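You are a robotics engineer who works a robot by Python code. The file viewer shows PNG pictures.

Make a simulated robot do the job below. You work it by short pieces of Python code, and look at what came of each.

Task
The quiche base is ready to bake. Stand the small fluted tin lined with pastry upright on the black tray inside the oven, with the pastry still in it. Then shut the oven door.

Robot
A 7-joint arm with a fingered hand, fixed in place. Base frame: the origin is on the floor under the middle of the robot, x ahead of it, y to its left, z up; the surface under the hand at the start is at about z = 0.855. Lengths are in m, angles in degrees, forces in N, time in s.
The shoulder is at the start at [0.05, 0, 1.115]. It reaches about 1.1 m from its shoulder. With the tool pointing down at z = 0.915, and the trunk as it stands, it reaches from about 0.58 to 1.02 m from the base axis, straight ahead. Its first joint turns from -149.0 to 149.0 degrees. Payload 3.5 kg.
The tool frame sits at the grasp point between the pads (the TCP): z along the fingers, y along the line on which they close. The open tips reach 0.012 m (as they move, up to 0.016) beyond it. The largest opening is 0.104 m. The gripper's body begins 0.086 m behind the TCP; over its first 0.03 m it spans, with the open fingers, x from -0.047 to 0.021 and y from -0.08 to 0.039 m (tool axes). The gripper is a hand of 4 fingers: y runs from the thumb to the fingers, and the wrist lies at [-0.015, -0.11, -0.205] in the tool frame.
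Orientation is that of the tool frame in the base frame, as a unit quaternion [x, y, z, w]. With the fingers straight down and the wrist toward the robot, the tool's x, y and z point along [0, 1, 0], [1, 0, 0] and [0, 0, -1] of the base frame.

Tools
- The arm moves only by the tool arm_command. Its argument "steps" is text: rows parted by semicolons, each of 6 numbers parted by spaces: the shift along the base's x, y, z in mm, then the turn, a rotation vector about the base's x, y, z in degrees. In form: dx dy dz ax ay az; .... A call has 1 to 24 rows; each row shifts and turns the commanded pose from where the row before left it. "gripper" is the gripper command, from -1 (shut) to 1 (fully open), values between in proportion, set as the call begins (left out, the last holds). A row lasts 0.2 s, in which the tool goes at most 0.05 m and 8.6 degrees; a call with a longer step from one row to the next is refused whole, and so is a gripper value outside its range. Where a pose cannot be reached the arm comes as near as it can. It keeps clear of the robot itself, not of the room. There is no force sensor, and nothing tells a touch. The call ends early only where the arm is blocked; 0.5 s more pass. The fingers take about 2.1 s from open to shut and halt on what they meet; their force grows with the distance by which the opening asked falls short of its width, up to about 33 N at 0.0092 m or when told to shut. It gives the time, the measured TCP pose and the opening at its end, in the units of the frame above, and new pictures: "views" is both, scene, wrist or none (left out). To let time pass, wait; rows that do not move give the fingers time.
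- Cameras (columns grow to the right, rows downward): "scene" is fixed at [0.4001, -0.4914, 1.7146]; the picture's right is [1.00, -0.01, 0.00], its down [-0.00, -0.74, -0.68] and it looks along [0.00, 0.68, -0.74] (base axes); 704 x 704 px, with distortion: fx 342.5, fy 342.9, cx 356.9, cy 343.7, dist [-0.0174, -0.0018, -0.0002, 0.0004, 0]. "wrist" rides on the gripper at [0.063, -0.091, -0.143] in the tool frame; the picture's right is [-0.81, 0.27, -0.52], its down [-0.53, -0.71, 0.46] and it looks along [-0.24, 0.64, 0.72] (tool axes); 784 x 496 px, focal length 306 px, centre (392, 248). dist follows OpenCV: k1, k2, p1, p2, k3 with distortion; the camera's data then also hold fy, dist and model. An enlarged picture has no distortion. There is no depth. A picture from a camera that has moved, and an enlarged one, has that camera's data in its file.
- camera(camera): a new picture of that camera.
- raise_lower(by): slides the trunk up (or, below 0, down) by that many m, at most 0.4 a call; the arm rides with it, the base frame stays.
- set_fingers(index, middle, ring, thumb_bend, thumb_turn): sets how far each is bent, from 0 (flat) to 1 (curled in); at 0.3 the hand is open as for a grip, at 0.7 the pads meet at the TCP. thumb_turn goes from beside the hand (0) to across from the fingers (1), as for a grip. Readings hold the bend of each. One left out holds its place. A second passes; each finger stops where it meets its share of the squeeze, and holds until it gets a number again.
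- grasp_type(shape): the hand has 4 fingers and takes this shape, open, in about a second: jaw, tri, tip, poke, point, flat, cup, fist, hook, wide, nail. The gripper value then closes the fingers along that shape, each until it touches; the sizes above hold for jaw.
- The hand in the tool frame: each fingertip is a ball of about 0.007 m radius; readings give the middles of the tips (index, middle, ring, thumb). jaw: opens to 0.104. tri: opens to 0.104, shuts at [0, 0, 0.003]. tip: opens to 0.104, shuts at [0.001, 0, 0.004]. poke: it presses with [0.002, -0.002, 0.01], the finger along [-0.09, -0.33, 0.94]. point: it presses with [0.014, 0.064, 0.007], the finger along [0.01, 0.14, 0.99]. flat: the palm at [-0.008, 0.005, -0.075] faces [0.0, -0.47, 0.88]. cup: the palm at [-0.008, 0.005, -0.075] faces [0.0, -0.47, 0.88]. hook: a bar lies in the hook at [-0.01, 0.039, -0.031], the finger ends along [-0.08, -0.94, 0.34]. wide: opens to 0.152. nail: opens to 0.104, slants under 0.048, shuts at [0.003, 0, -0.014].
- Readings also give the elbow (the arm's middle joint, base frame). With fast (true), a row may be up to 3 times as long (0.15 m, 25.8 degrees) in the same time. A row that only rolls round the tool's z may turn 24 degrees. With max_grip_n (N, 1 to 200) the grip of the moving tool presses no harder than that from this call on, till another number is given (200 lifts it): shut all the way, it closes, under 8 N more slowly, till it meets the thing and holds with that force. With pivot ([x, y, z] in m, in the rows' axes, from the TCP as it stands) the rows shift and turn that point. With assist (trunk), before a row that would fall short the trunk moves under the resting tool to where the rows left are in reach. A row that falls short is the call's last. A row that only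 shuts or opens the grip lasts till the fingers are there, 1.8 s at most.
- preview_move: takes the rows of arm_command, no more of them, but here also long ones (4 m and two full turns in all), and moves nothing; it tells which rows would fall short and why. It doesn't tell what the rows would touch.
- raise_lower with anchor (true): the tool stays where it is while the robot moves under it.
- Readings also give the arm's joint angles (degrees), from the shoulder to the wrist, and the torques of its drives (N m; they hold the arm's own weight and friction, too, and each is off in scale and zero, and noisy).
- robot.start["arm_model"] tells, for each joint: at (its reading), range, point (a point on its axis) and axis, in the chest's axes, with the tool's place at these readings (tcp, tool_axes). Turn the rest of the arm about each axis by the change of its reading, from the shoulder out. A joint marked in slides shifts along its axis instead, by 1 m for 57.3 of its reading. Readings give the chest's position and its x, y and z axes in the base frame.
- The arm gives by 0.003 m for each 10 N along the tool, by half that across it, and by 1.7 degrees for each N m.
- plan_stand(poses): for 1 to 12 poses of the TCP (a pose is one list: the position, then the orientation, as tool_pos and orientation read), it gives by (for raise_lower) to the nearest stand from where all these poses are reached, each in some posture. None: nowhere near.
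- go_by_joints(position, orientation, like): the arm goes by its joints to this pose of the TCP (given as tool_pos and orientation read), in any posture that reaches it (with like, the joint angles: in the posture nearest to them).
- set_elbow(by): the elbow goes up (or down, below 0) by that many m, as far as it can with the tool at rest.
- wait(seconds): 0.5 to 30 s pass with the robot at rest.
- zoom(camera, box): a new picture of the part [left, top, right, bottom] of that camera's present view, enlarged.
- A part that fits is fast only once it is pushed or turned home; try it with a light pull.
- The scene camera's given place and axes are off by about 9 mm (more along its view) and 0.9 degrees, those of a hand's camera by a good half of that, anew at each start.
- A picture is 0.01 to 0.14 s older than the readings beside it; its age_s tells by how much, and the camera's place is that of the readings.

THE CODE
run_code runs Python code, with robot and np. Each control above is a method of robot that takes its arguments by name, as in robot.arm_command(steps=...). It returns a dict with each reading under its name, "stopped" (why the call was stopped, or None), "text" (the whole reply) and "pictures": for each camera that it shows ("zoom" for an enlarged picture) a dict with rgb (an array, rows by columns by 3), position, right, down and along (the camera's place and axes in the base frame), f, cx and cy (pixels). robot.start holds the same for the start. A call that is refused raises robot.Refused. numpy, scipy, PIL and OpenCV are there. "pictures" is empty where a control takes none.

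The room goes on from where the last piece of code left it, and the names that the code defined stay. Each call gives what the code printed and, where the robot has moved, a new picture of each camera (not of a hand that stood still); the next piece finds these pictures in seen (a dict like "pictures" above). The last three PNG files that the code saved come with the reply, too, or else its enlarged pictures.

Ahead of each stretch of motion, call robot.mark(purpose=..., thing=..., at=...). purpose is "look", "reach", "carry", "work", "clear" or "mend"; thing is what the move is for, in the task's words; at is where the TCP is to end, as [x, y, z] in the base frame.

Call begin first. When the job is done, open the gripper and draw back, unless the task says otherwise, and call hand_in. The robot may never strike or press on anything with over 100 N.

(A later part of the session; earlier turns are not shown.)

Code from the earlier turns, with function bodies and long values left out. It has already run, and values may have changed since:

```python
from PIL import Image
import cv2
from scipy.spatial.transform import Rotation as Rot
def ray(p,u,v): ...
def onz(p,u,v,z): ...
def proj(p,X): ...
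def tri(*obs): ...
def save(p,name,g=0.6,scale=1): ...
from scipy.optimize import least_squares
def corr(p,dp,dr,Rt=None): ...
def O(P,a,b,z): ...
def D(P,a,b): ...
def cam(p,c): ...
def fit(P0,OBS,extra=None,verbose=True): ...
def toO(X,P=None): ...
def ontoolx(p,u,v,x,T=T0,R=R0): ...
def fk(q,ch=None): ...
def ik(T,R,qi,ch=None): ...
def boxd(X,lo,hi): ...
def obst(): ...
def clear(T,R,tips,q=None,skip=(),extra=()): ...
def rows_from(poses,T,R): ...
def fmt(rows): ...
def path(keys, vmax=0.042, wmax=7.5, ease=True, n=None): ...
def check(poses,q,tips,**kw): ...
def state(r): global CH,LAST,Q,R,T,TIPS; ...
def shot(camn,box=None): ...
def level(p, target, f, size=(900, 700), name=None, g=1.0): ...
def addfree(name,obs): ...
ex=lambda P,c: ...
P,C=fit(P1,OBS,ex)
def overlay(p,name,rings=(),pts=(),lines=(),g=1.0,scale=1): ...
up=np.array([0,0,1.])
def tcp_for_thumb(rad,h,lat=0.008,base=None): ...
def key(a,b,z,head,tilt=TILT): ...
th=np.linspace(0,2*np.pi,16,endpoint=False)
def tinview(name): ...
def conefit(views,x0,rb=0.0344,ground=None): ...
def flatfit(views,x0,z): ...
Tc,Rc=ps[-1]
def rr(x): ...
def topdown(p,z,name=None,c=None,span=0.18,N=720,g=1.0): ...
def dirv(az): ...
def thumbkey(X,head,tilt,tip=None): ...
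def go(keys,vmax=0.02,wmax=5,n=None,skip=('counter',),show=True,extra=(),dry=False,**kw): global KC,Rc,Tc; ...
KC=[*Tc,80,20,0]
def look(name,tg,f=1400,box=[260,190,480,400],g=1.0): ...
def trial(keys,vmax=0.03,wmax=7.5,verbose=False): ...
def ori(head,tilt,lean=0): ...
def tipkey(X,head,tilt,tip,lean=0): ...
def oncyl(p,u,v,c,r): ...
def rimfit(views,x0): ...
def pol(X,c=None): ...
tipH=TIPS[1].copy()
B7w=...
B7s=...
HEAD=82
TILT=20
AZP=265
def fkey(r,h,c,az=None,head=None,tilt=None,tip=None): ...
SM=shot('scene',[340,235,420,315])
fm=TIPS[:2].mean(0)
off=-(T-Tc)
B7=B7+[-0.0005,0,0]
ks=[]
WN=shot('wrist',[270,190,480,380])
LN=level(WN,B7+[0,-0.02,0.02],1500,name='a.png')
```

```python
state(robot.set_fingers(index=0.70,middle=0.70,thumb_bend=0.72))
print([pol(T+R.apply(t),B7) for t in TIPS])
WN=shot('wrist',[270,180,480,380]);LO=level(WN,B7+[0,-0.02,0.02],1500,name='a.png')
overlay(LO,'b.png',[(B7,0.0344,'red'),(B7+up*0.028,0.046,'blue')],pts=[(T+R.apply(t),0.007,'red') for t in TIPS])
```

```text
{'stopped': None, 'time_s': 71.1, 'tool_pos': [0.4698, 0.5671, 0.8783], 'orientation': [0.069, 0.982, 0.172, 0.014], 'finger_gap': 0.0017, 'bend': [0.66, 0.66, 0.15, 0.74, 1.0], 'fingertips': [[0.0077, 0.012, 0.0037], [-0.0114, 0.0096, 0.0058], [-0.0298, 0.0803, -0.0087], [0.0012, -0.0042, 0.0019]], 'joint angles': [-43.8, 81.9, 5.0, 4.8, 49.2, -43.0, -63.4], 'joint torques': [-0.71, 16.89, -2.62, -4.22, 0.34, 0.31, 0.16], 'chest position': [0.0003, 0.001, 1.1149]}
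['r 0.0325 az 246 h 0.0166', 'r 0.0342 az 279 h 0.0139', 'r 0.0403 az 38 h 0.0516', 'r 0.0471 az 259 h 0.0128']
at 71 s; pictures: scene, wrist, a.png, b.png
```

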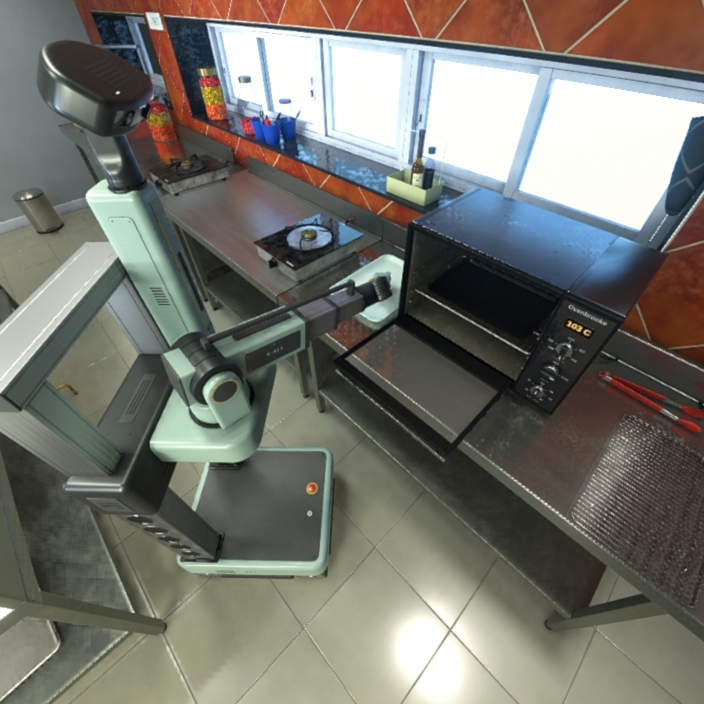

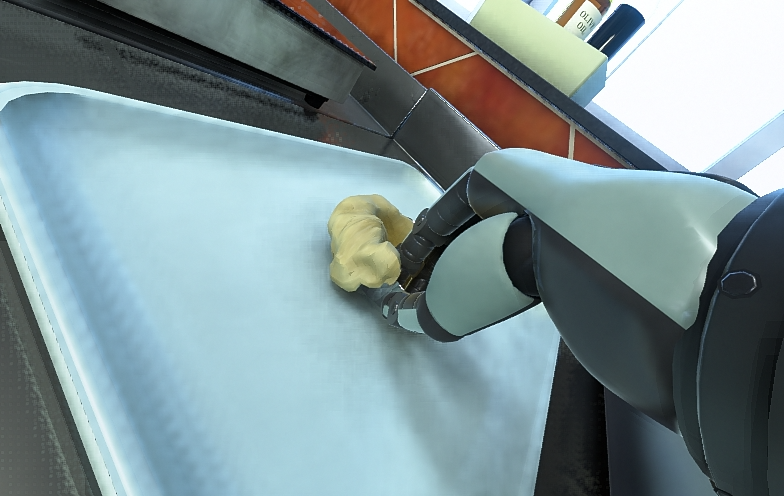

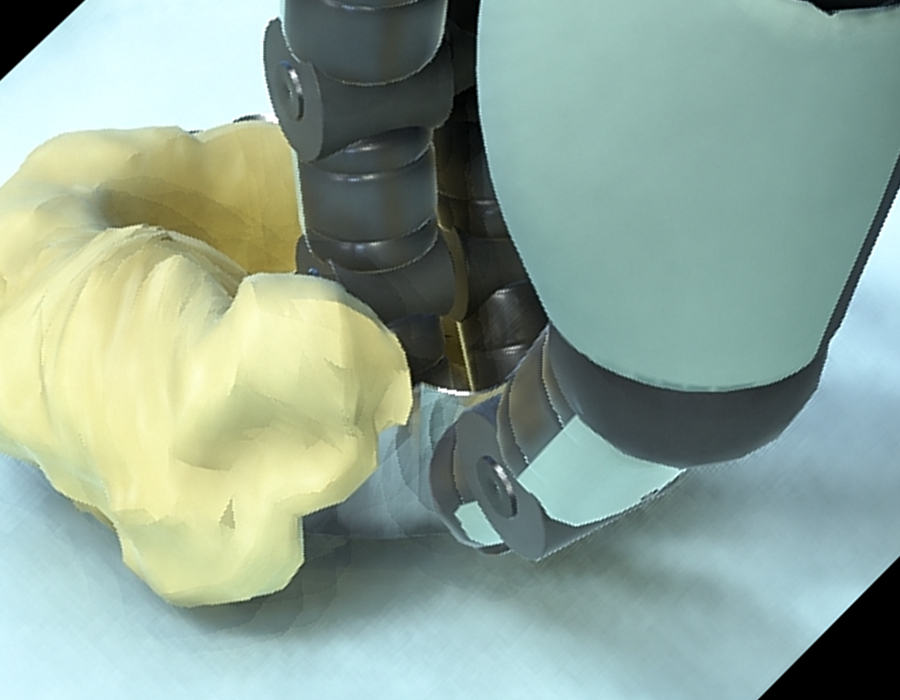

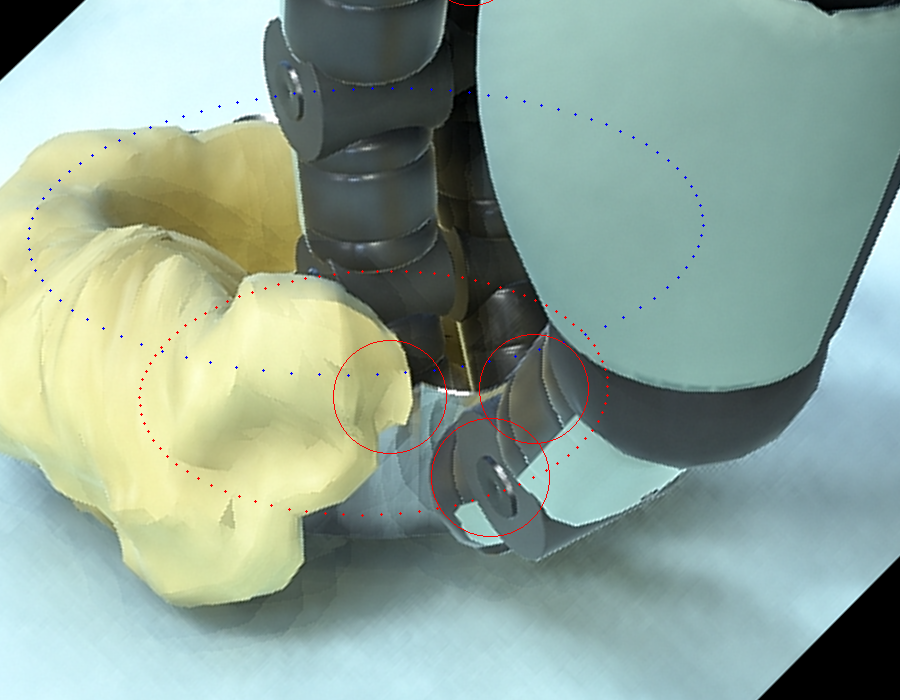

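```python
robot.mark(purpose='carry',thing='small fluted tin lined with pastry',at=[0.785,0.355,1.02])
Wa=shot('wrist',[290,160,490,360])
Tpick=T.copy();Rpick=R
k=[*(Tc+up*0.015-dirv(82)*0.002),82,29,0]
go([k],vmax=0.005,wmax=2.5)
Wb=shot('wrist',[290,160,490,360])
Image.fromarray(np.vstack([Wa['rgb'],Wb['rgb']])).save('c.png')
WN=shot('wrist',[270,180,480,380]);LP=level(WN,B7+[0,-0.02,0.035],1500,name='a.png')
SM=shot('scene',[350,250,410,310]);save(SM,'b.png',1.0)
```

```text
rows 6 min clearance (np.float64(0.02), 'body1', 'left') q [-42.  80.   5.   5.  64. -40. -77.]
{'stopped': None, 'time_s': 72.9, 'tool_pos': [0.4694, 0.5654, 0.8933], 'orientation': [0.068, 0.966, 0.248, 0.02], 'finger_gap': 0.0022, 'bend': [0.64, 0.66, 0.15, 0.75, 1.0], 'fingertips': [[0.0061, 0.0129, 0.0044], [-0.0105, 0.0101, 0.0066], [-0.0298, 0.0803, -0.0087], [0.0006, -0.0029, 0.0011]], 'joint angles': [-42.2, 80.2, 4.6, 4.4, 64.3, -40.3, -76.5], 'joint torques': [-0.53, 17.41, -5.78, -5.11, 0.88, 0.21, 0.14], 'chest position': [0.0004, 0.0012, 1.1149]}
err [ 0.0008 -0.0014  0.0014] [-0.22 -0.25 -0.13]
at 73 s; pictures: scene, wrist, c.png, a.png, b.png
```

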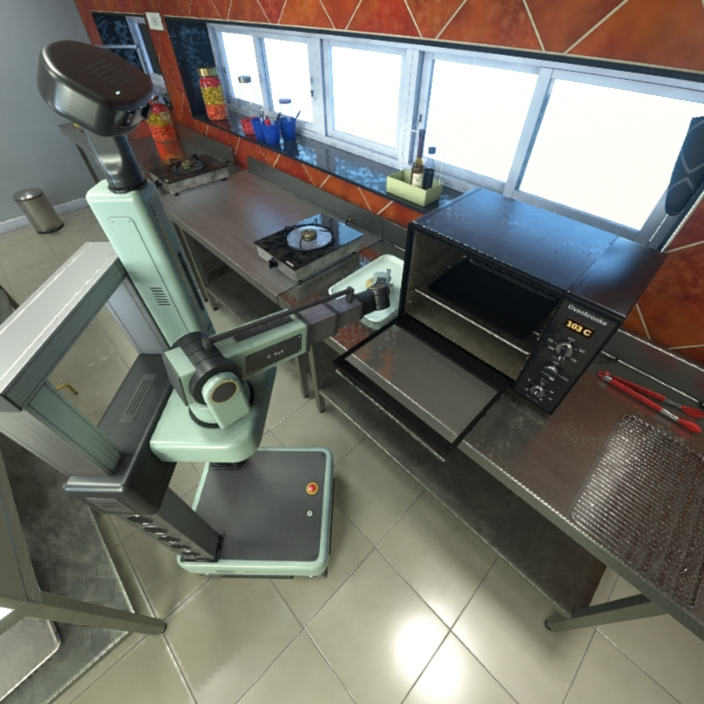

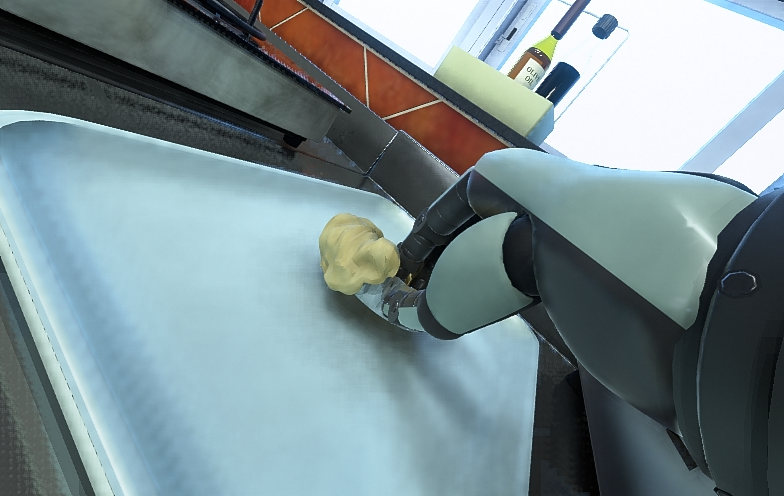

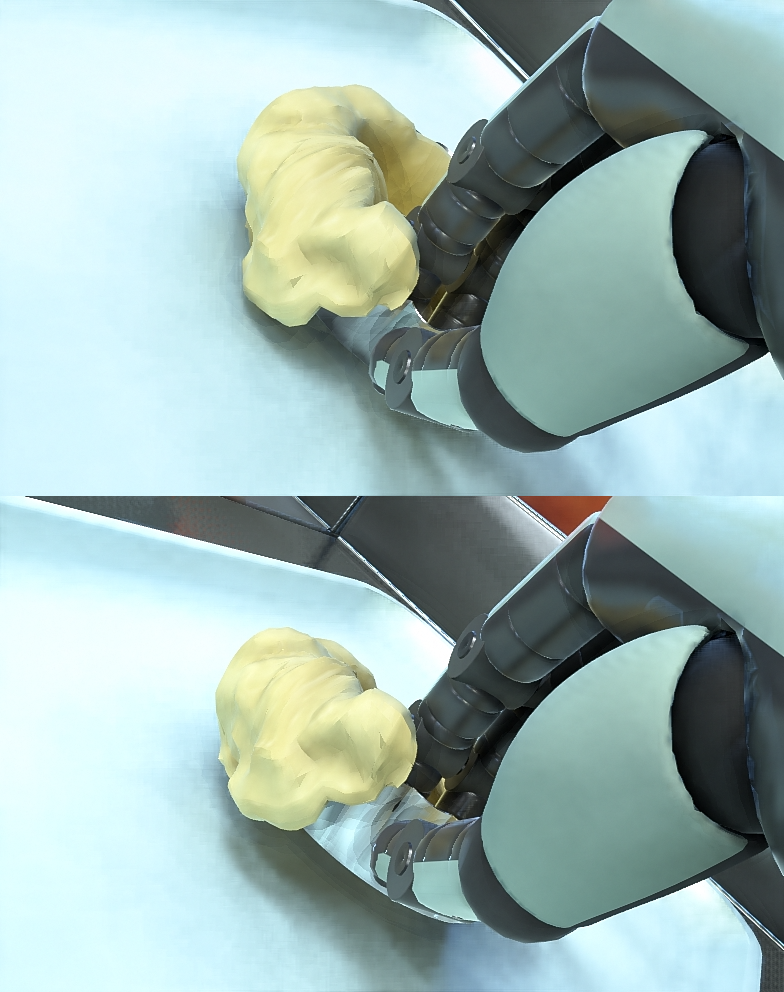

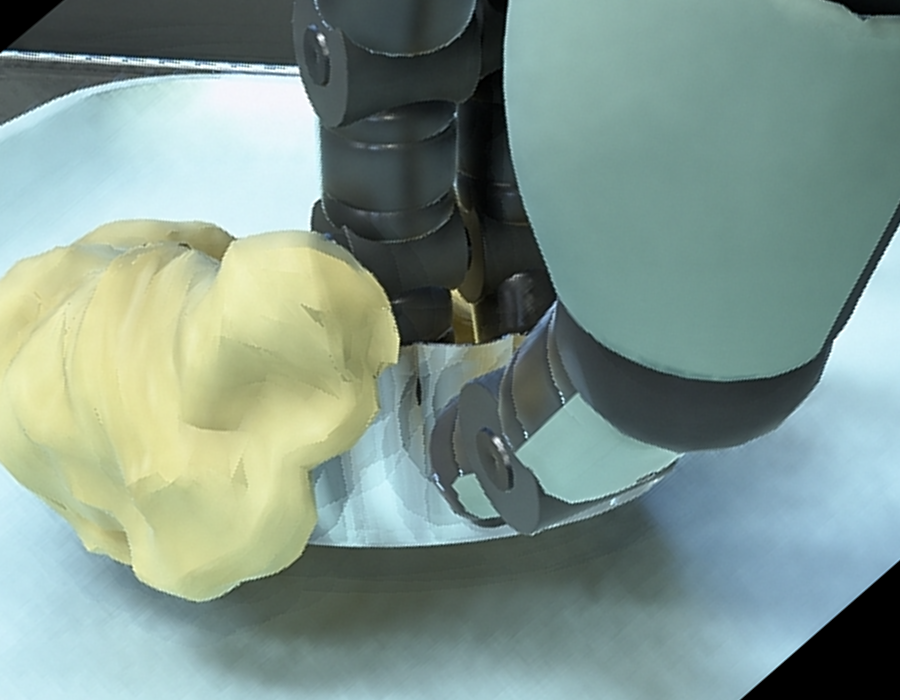

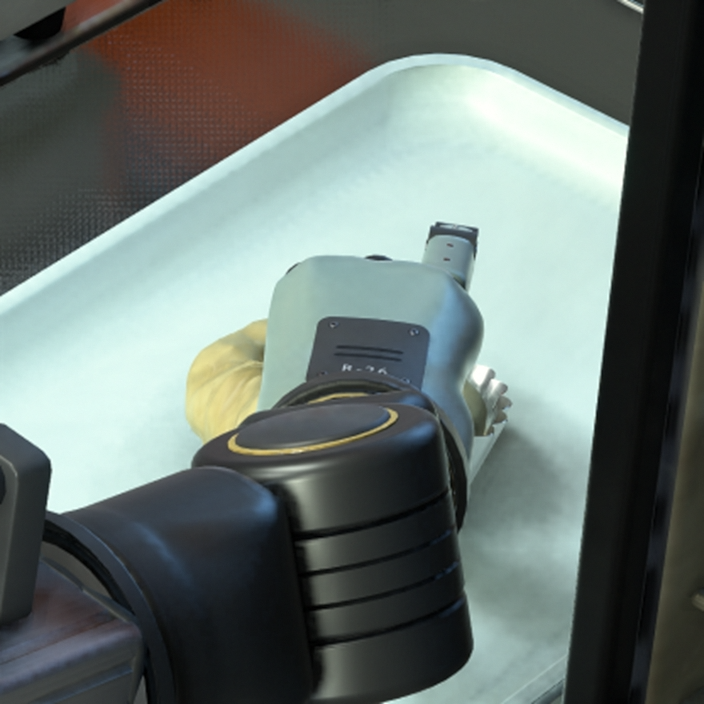

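```python
state(robot.set_fingers(index=0.725,middle=0.725))
Wc=shot('wrist',[290,160,490,360])
Image.fromarray(np.vstack([Wb['rgb'],Wc['rgb']])).save('c.png')
WN=shot('wrist',[270,180,480,380]);LP=level(WN,B7+[0,-0.02,0.035],1500,name='a.png')
SM=shot('scene',[350,250,410,310]);save(SM,'b.png',1.0)
```

```text
{'stopped': None, 'time_s': 74.1, 'tool_pos': [0.4694, 0.5654, 0.8935], 'orientation': [0.068, 0.966, 0.25, 0.02], 'finger_gap': 0.0027, 'bend': [0.7, 0.7, 0.15, 0.68, 1.0], 'fingertips': [[0.0056, 0.0083, 0.0028], [-0.0123, 0.0059, 0.0032], [-0.0298, 0.0803, -0.0087], [-0.0018, -0.0078, 0.0016]], 'joint angles': [-42.2, 80.2, 4.6, 4.4, 64.4, -40.3, -76.6], 'joint torques': [-0.79, 17.33, -5.8, -5.27, 0.71, 0.23, 0.16], 'chest position': [0.0004, 0.0012, 1.1149]}
at 74 s; pictures: scene, wrist, c.png, a.png, b.png
```

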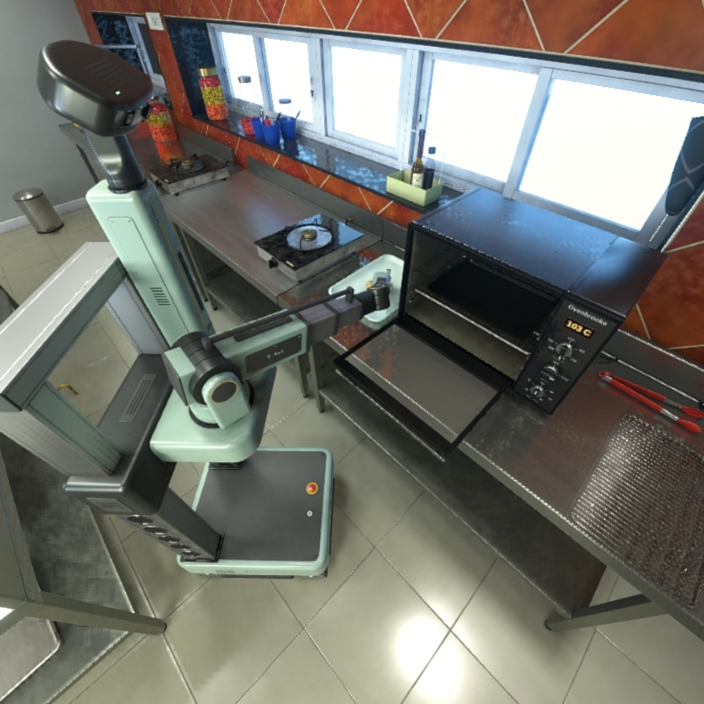

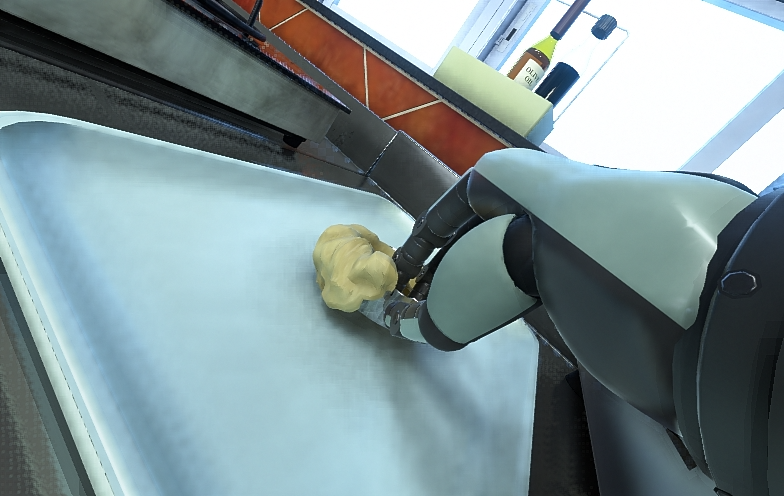

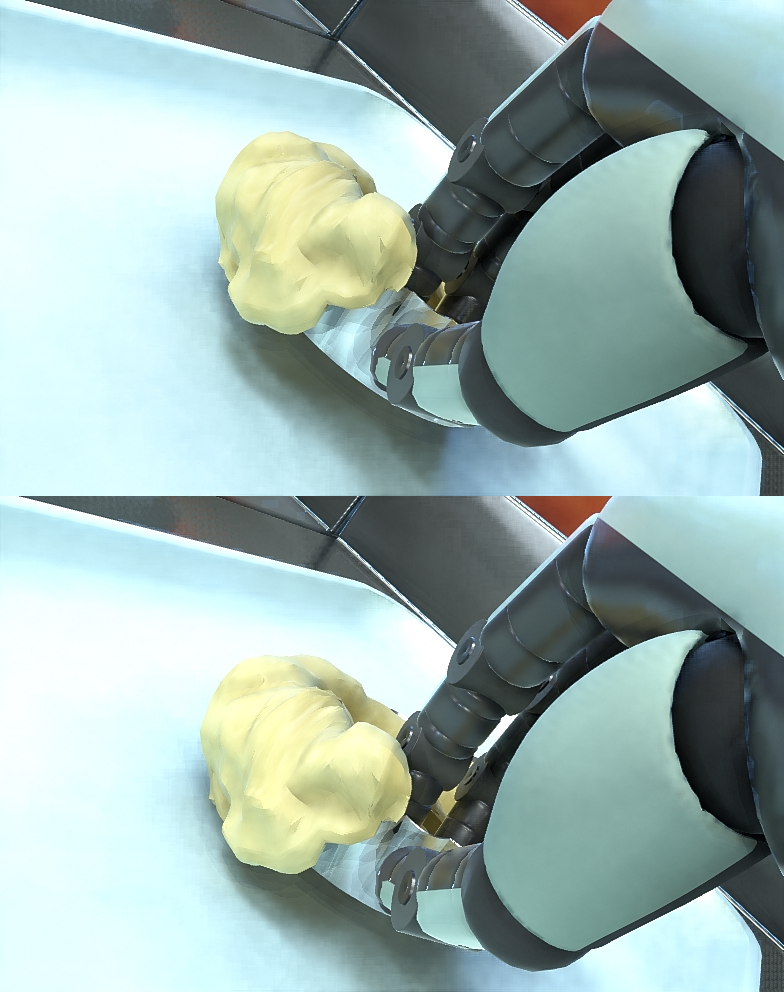

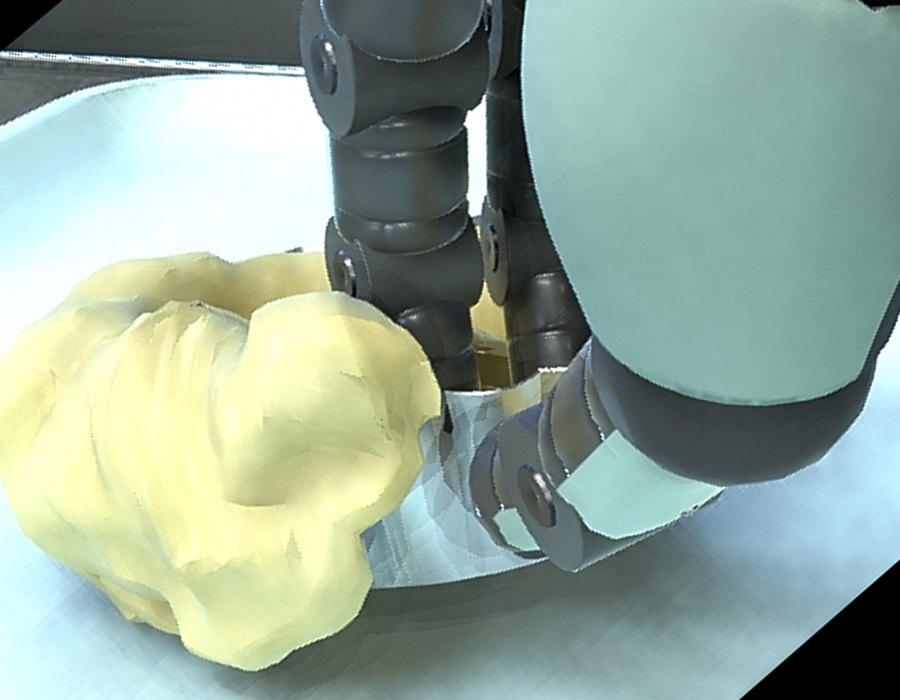

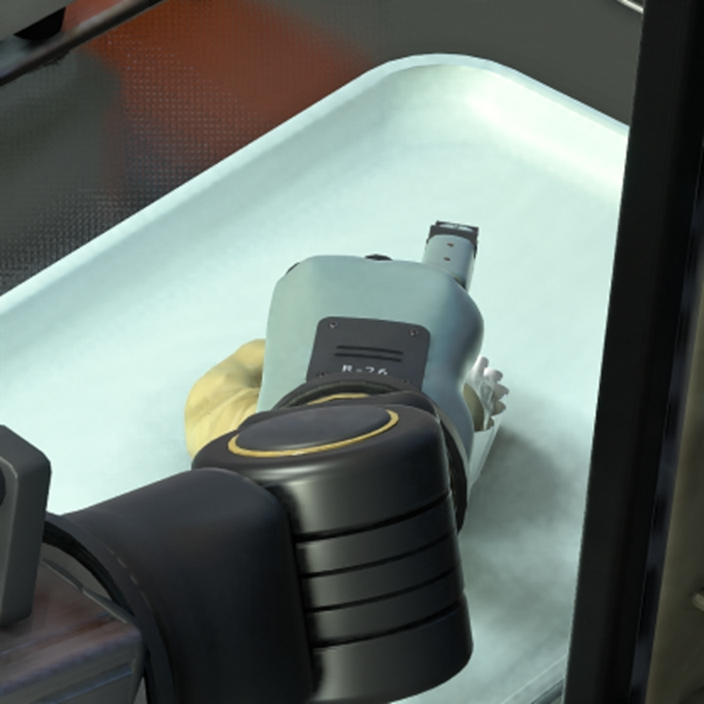

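```python
def posefit(base,rim,hullp,x0,prior=None):
    t=np.linspace(0,2*np.pi,1440)
    def frame(x):
        n=np.array([x[3],x[4],1.]);n/=np.linalg.norm(n);e1=np.cross(n,[0,1,0]);e1/=np.linalg.norm(e1);return n,e1,np.cross(n,e1)
    def rr(x):
        n,e1,e2=frame(x);out=[]
        circ=lambda h,r:x[:3]+n*h+r*(np.outer(np.cos(t),e1)+np.outer(np.sin(t),e2))
        for lst,(h,r) in((base,(0,0.0344)),(rim,(0.028,0.0455))):
            for p,pts in lst:
                poly=proj(cam(p,C),circ(h,r)).astype(np.float32);sc=np.linalg.norm(x[:3]-p['position'])/p['f']*1000
                out+=[cv2.pointPolygonTest(poly,(float(a[0]),float(a[1])),True)*sc*(0.5 if p['Rt'] is None else 1) for a in pts]
        for p,pts in hullp:
            hull=cv2.convexHull(proj(cam(p,C),np.r_[circ(0,0.0344),circ(0.028,0.0455)]).astype(np.float32));sc=np.linalg.norm(x[:3]-p['position'])/p['f']*1000
            out+=[cv2.pointPolygonTest(hull,(float(a[0]),float(a[1])),True)*sc*0.5 for a in pts]
        d=T+R.apply(TIPS[3])-x[:3];h=d@n;rad=np.linalg.norm(d-h*n);out.append((rad-(0.0344+0.4*h+0.005))*1000)
        return np.array(out)
    s=least_squares(rr,x0,x_scale=[0.01,0.01,0.01,0.2,0.2],jac=lambda x:np.array([(rr(x+e)-rr(x-e))/(2*e.sum()) for e in np.diag([2e-4]*3+[4e-3]*2)]).T)
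    n,_,_=frame(s.x);hh=dirv(KC[3]);ll=dirv(KC[3]+90)
    print('centre',s.x[:3].round(4),'far-down %.1f left-down %.1f'%(np.degrees(np.arcsin(n@hh)),np.degrees(np.arcsin(n@ll))),'lowest',round(s.x[2]-0.0344*np.hypot(n[0],n[1]),4),'res',s.fun.round(1))
    for tp in TIPS[[0,1,3]]:
        d=T+R.apply(tp)-s.x[:3];h=d@n;print('tip h %.4f r %.4f'%(h,np.linalg.norm(d-h*n)),end='; ')
    print();return s.x[:3],n
Bc,nc=posefit([(LP,[(374,588),(430,585),(490,574),(540,560)])],[(LP,[(447,392),(490,390),(540,370),(296,248)]),(SM,[(485,357),(503,376),(508,398),(497,420)])],[(SM,[(492,440),(474,485)])],np.r_[B7+[0,-0.005,0.008],0,0.1])
```

```text
centre [0.483  0.6005 0.8672] far-down 7.7 left-down 7.7 lowest 0.8607 res [-0.2 -0.4 -0.5 -0.5  0.8 -0.4  0.5 -0.5 -0.2  0.  -0.1 -0.1  0.  -0.
 -0.3]
tip h 0.0254 r 0.0334; tip h 0.0214 r 0.0340; tip h 0.0159 r 0.0454;
at 74 s; pictures: none, as the robot has not moved
```

```python
k=[*(Tc+up*0.02-dirv(70)*0.012),82,33,6]
go([k],vmax=0.006,wmax=2.5,max_grip_n=18)
Wd=shot('wrist',[290,160,490,360])
Image.fromarray(np.vstack([Wc['rgb'],Wd['rgb']])).save('c.png')
WN=shot('wrist',[270,180,480,380]);LQ=level(WN,T+dirv(82)*0.02,1400,name='a.png')
SM=shot('scene',[350,245,410,305]);save(SM,'b.png',1.0)
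```

```text
rows 6 min clearance (np.float64(0.024), 'body2', 'left') q [-40.  80.   4.   4.  71. -43. -77.]
{'stopped': None, 'time_s': 75.8, 'tool_pos': [0.4658, 0.5537, 0.9118], 'orientation': [0.081, 0.955, 0.285, -0.029], 'finger_gap': 0.0028, 'bend': [0.7, 0.7, 0.15, 0.68, 1.0], 'fingertips': [[0.0072, 0.0073, 0.003], [-0.0123, 0.0059, 0.0032], [-0.0298, 0.0803, -0.0087], [-0.0018, -0.0078, 0.0016]], 'joint angles': [-40.0, 80.4, 4.3, 4.1, 71.0, -43.8, -76.7], 'joint torques': [-0.75, 17.83, -6.09, -5.15, 0.9, 0.04, 0.09], 'chest position': [0.0005, 0.0012, 1.1149]}
err [ 0.0013 -0.0018 -0.0001] [-0.2  -0.15  0.04]
at 76 s; pictures: scene, wrist, c.png, a.png, b.png
```

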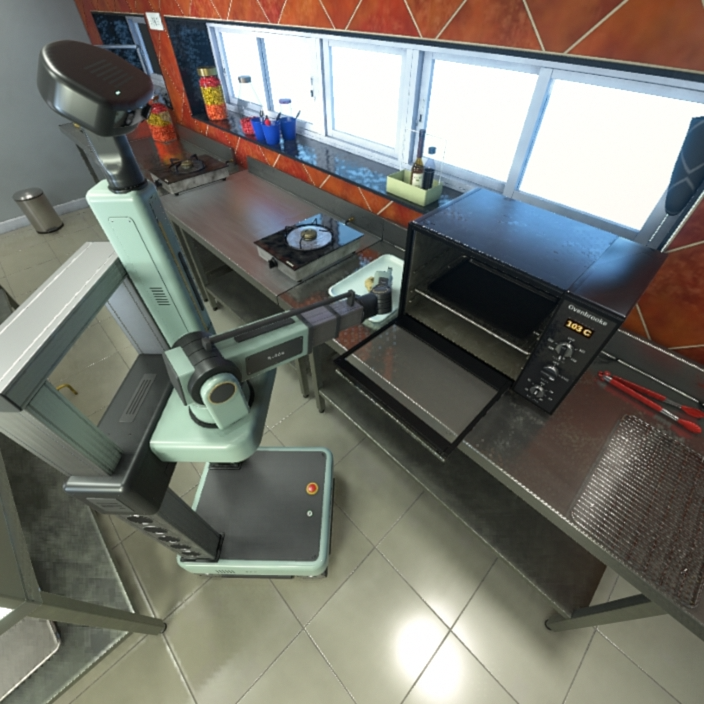

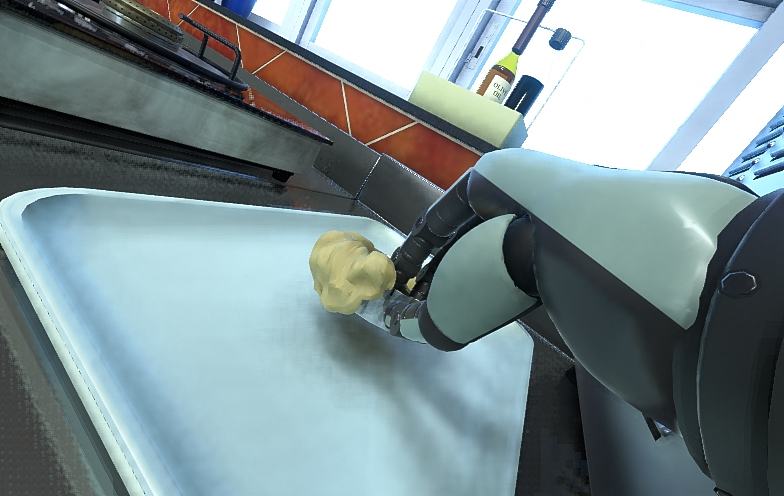

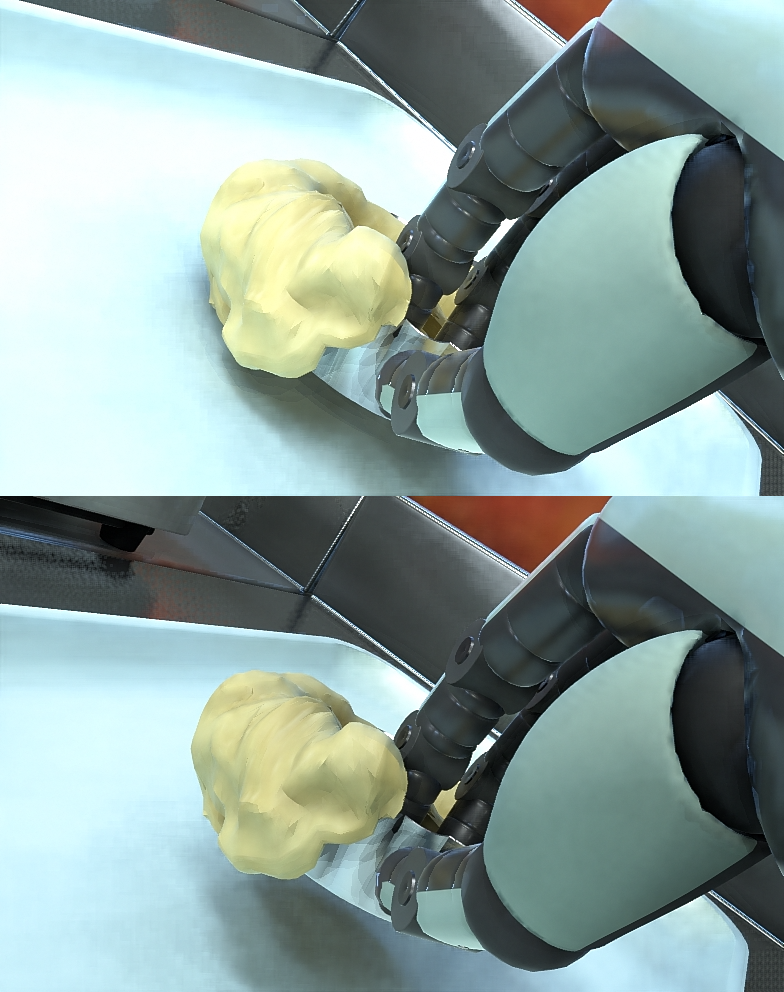

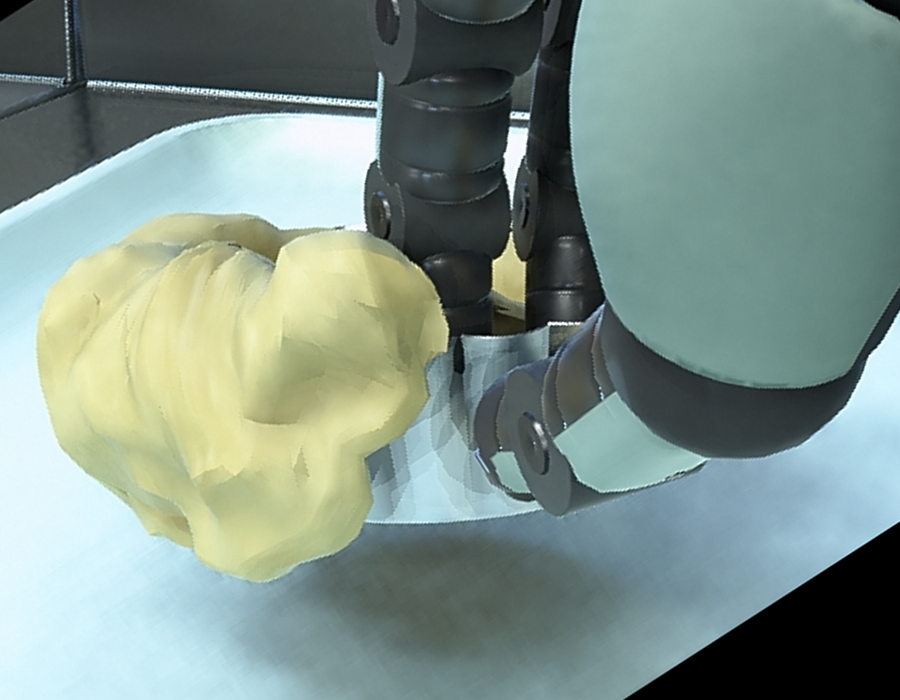

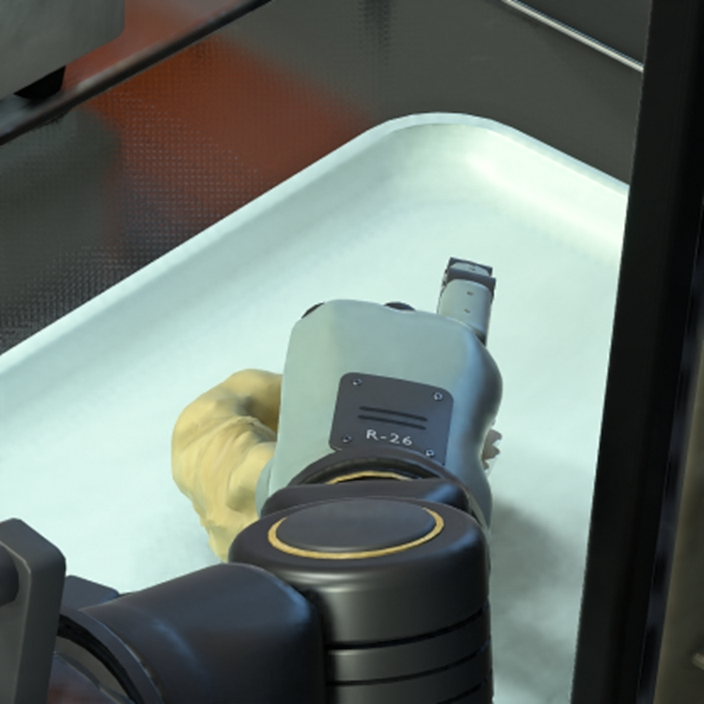

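```python
Rprev=ori(82,29);Tprev=np.array([0.4694,0.5654,0.8935])
v=Rprev.inv().apply(Bc+[0,0,0.002]-Tprev);nv=Rprev.inv().apply(nc)
sag=Rot.from_rotvec(Rprev.inv().apply(dirv(82+90))*np.radians(4))
TINT=sag.apply(v);NT=sag.apply(nv)
def tilt_of(Rr,head):
    n=Rr.apply(NT);return np.degrees(np.arcsin([n@dirv(head),n@dirv(head+90)])).round(1)
print(TINT,tilt_of(R,82),tilt_of(ori(82,38,8),82),toO(T+R.apply(TINT)))
TH,LE=38,8
def key(a,b,z,head,tilt=None,lean=None):
    tilt=TH if tilt is None else tilt;lean=LE if lean is None else lean
    return [*(O(P,a,b,z)-ori(head,tilt,lean).apply(TINT)),head,tilt,lean]
e1=np.cross(NT,[1,0,0]);e1/=np.linalg.norm(e1);e2=np.cross(NT,e1)
TINS=[(TINT+NT*0.028+0.049*(np.cos(t)*e1+np.sin(t)*e2),0.007) for t in th]+[(TINT+NT*0.003+0.033*(np.cos(t)*e1+np.sin(t)*e2),0.003) for t in th]
kA=key(-0.17,0.015,0.915,83)
keysB=[key(-0.125,-0.045,0.96,86),key(-0.03,-0.098,1.0,91),key(0.11,-0.098,1.03,83),key(0.195,-0.045,1.045,62)]
go([kA],vmax=0.014,wmax=3,extra=TINS)
We=shot('wrist',[290,160,490,360])
Image.fromarray(np.vstack([Wd['rgb'],We['rgb']])).save('c.png')
ps=path([KC]+keysB,vmax=0.026,wmax=4.5);qq=check(ps,Q,TIPS,skip=('counter',),extra=TINS)
```

```text
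[-0.00861705  0.01755632  0.04032474] [7.9 2. ] [ 2.8 -0.3] [-0.17167907  0.0578287   0.88668308]
rows 6 min clearance (np.float64(0.027), 'body2', 'left') q [-38.  80.   3.   3.  79. -46. -82.]
{'stopped': None, 'time_s': 77.3, 'tool_pos': [0.4396, 0.5182, 0.9388], 'orientation': [0.081, 0.94, 0.327, -0.044], 'finger_gap': 0.0028, 'bend': [0.7, 0.7, 0.15, 0.68, 1.0], 'fingertips': [[0.0072, 0.0073, 0.003], [-0.0123, 0.0059, 0.0032], [-0.0298, 0.0803, -0.0087], [-0.0018, -0.0078, 0.0016]], 'joint angles': [-37.7, 80.2, 3.0, 2.8, 78.7, -46.4, -81.3], 'joint torques': [-1.16, 16.03, -5.87, -5.12, 1.02, -0.11, 0.26], 'chest position': [0.0004, 0.001, 1.1149]}
err [ 0.0021 -0.0018  0.0018] [-0.15 -0.18 -0.15]
[-0.147 -0.025  0.942] [-38.  80.   3.   3.  79. -47. -81.] 5.5 (np.float64(0.045), 'body1', 'door')
[-0.139 -0.037  0.951] [-36.  81.   2.   2.  78. -49. -80.] 4.9 (np.float64(0.052), 'body1', 'door')
[-0.126 -0.054  0.964] [-34.  83.   2.   2.  77. -52. -79.] 4.1 (np.float64(0.056), 'body4', 'left')
[-0.112 -0.07   0.976] [-32.  84.   2.   2.  76. -55. -79.] 3.5 (np.float64(0.053), 'x', 'left')
[-0.096 -0.085  0.987] [-29.  85.   1.   1.  76. -59. -78.] 3.0 (np.float64(0.048), 'x', 'left')
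[-0.077 -0.098  0.996] [-26.  86.   1.   1.  75. -64. -78.] 2.8 (np.float64(0.04), 'x', 'left')
[-0.057 -0.109  1.005] [-23.  87.   1.   1.  75. -68. -79.] 2.9 (np.float64(0.037), 'x', 'left')
[-0.035 -0.118  1.012] [-20.  88.   2.   2.  75. -73. -79.] 3.1 (np.float64(0.035), 'x', 'left')
[-0.013 -0.127  1.02 ] [-17.  89.   2.   2.  75. -76. -79.] 3.4 (np.float64(0.039), 'x', 'left')
[ 0.01  -0.133  1.027] [-14.  90.   2.   2.  75. -79. -79.] 3.6 (np.float64(0.045), 'x', 'left')
[ 0.033 -0.138  1.032] [-11.  91.   2.   2.  75. -81. -78.] 4.0 (np.float64(0.05), 'x', 'left')
[ 0.057 -0.141  1.037] [ -9.  92.   2.   2.  75. -83. -78.] 4.4 (np.float64(0.057), 'x', 'left')
[ 0.081 -0.141  1.042] [ -6.  92.   2.   2.  75. -84. -78.] 4.9 (np.float64(0.068), 'x', 'left')
[ 0.106 -0.139  1.047] [ -4.  93.   3.   3.  75. -84. -77.] 5.5 (np.float64(0.078), 'x', 'left')
[ 0.129 -0.132  1.052] [ -3.  93.   3.   3.  75. -83. -77.] 6.1 (np.float64(0.084), 'x', 'rack')
[ 0.15  -0.121  1.057] [ -2.  94.   3.   3.  74. -80. -75.] 6.6 (np.float64(0.077), 'x', 'rack')
[ 0.166 -0.111  1.06 ] [ -2.  94.   3.   3.  74. -77. -74.] 6.8 (np.float64(0.072), 'x', 'rack')
[ 0.179 -0.102  1.063] [ -2.  94.   3.   3.  73. -73. -72.] 6.8 (np.float64(0.066), 'x', 'rack')
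[ 0.19  -0.093  1.065] [ -2.  94.   3.   3.  72. -69. -71.] 6.7 (np.float64(0.06), 'x', 'rack')
[ 0.198 -0.087  1.066] [ -2.  95.   3.   3.  71. -66. -69.] 6.7 (np.float64(0.056), 'x', 'rack')
[ 0.201 -0.084  1.067] [ -3.  95.   3.   3.  71. -64. -69.] 6.6 (np.float64(0.054), 'x', 'rack')
at 77 s; pictures: scene, wrist, c.png
```

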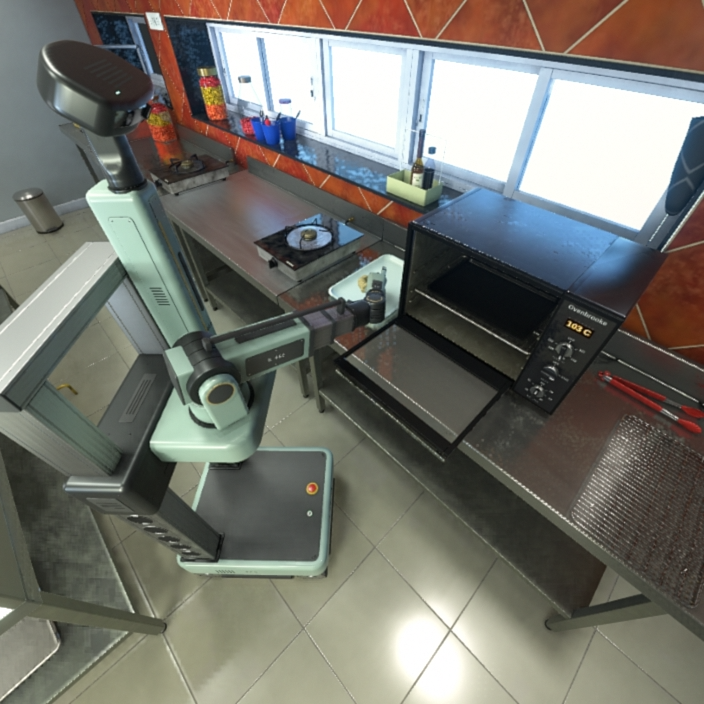

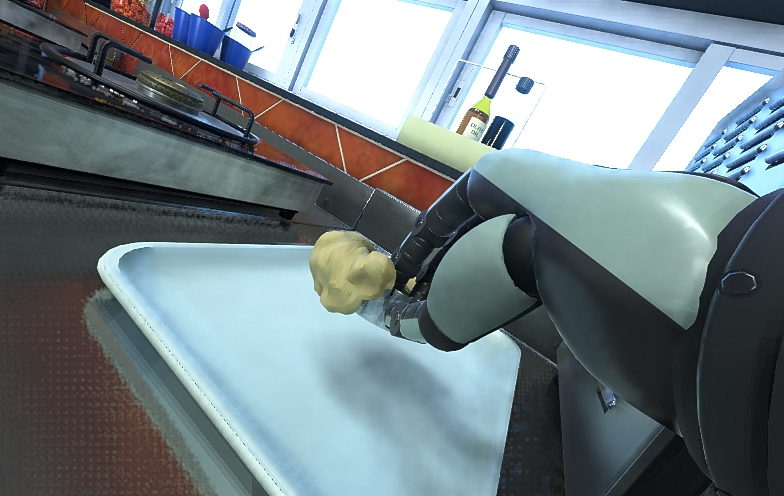

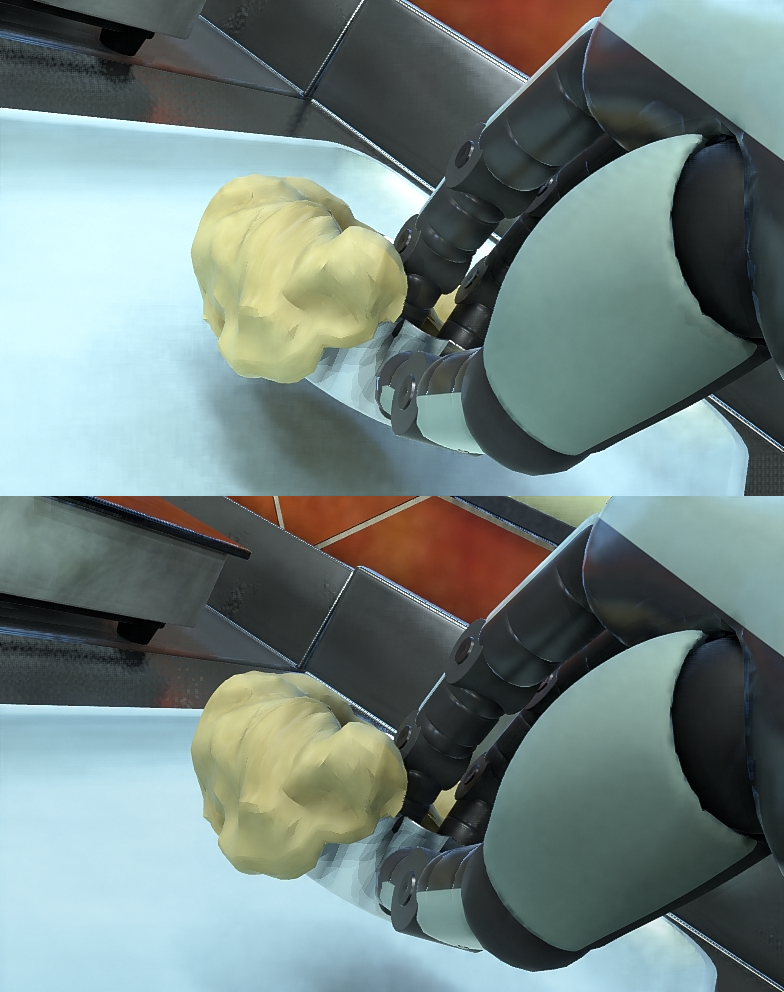

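```python
go(keysB,vmax=0.026,wmax=4.5,extra=TINS)
Wf=shot('wrist',[290,160,490,360])
Image.fromarray(np.vstack([We['rgb'],Wf['rgb']])).save('c.png')
WO=shot('wrist');save(WO,'a.png',0.55,2)
SO=shot('scene',[395,215,555,375]);save(SO,'b.png',0.7)
```

```text
rows 21 min clearance (np.float64(0.035), 'x', 'left') q [ -3.  95.   3.   3.  71. -64. -69.]
{'stopped': None, 'time_s': 82.1, 'tool_pos': [0.6419, 0.2239, 1.0683], 'orientation': [0.25, 0.911, 0.329, 0.015], 'finger_gap': 0.0032, 'bend': [0.7, 0.7, 0.15, 0.68, 1.0], 'fingertips': [[0.007, 0.008, 0.0022], [-0.0123, 0.0059, 0.0032], [-0.0298, 0.0803, -0.0087], [-0.0018, -0.0078, 0.0016]], 'joint angles': [-2.4, 94.9, 3.5, 3.3, 70.8, -64.3, -68.7], 'joint torques': [-1.17, 16.22, 2.42, 0.85, 1.15, 0.25, 0.23], 'chest position': [-0.0014, 0.0001, 1.1145]}
err [ 0.0016 -0.0016  0.0013] [-0.28  0.01  0.04]
at 82 s; pictures: scene, wrist, c.png, a.png, b.png
```

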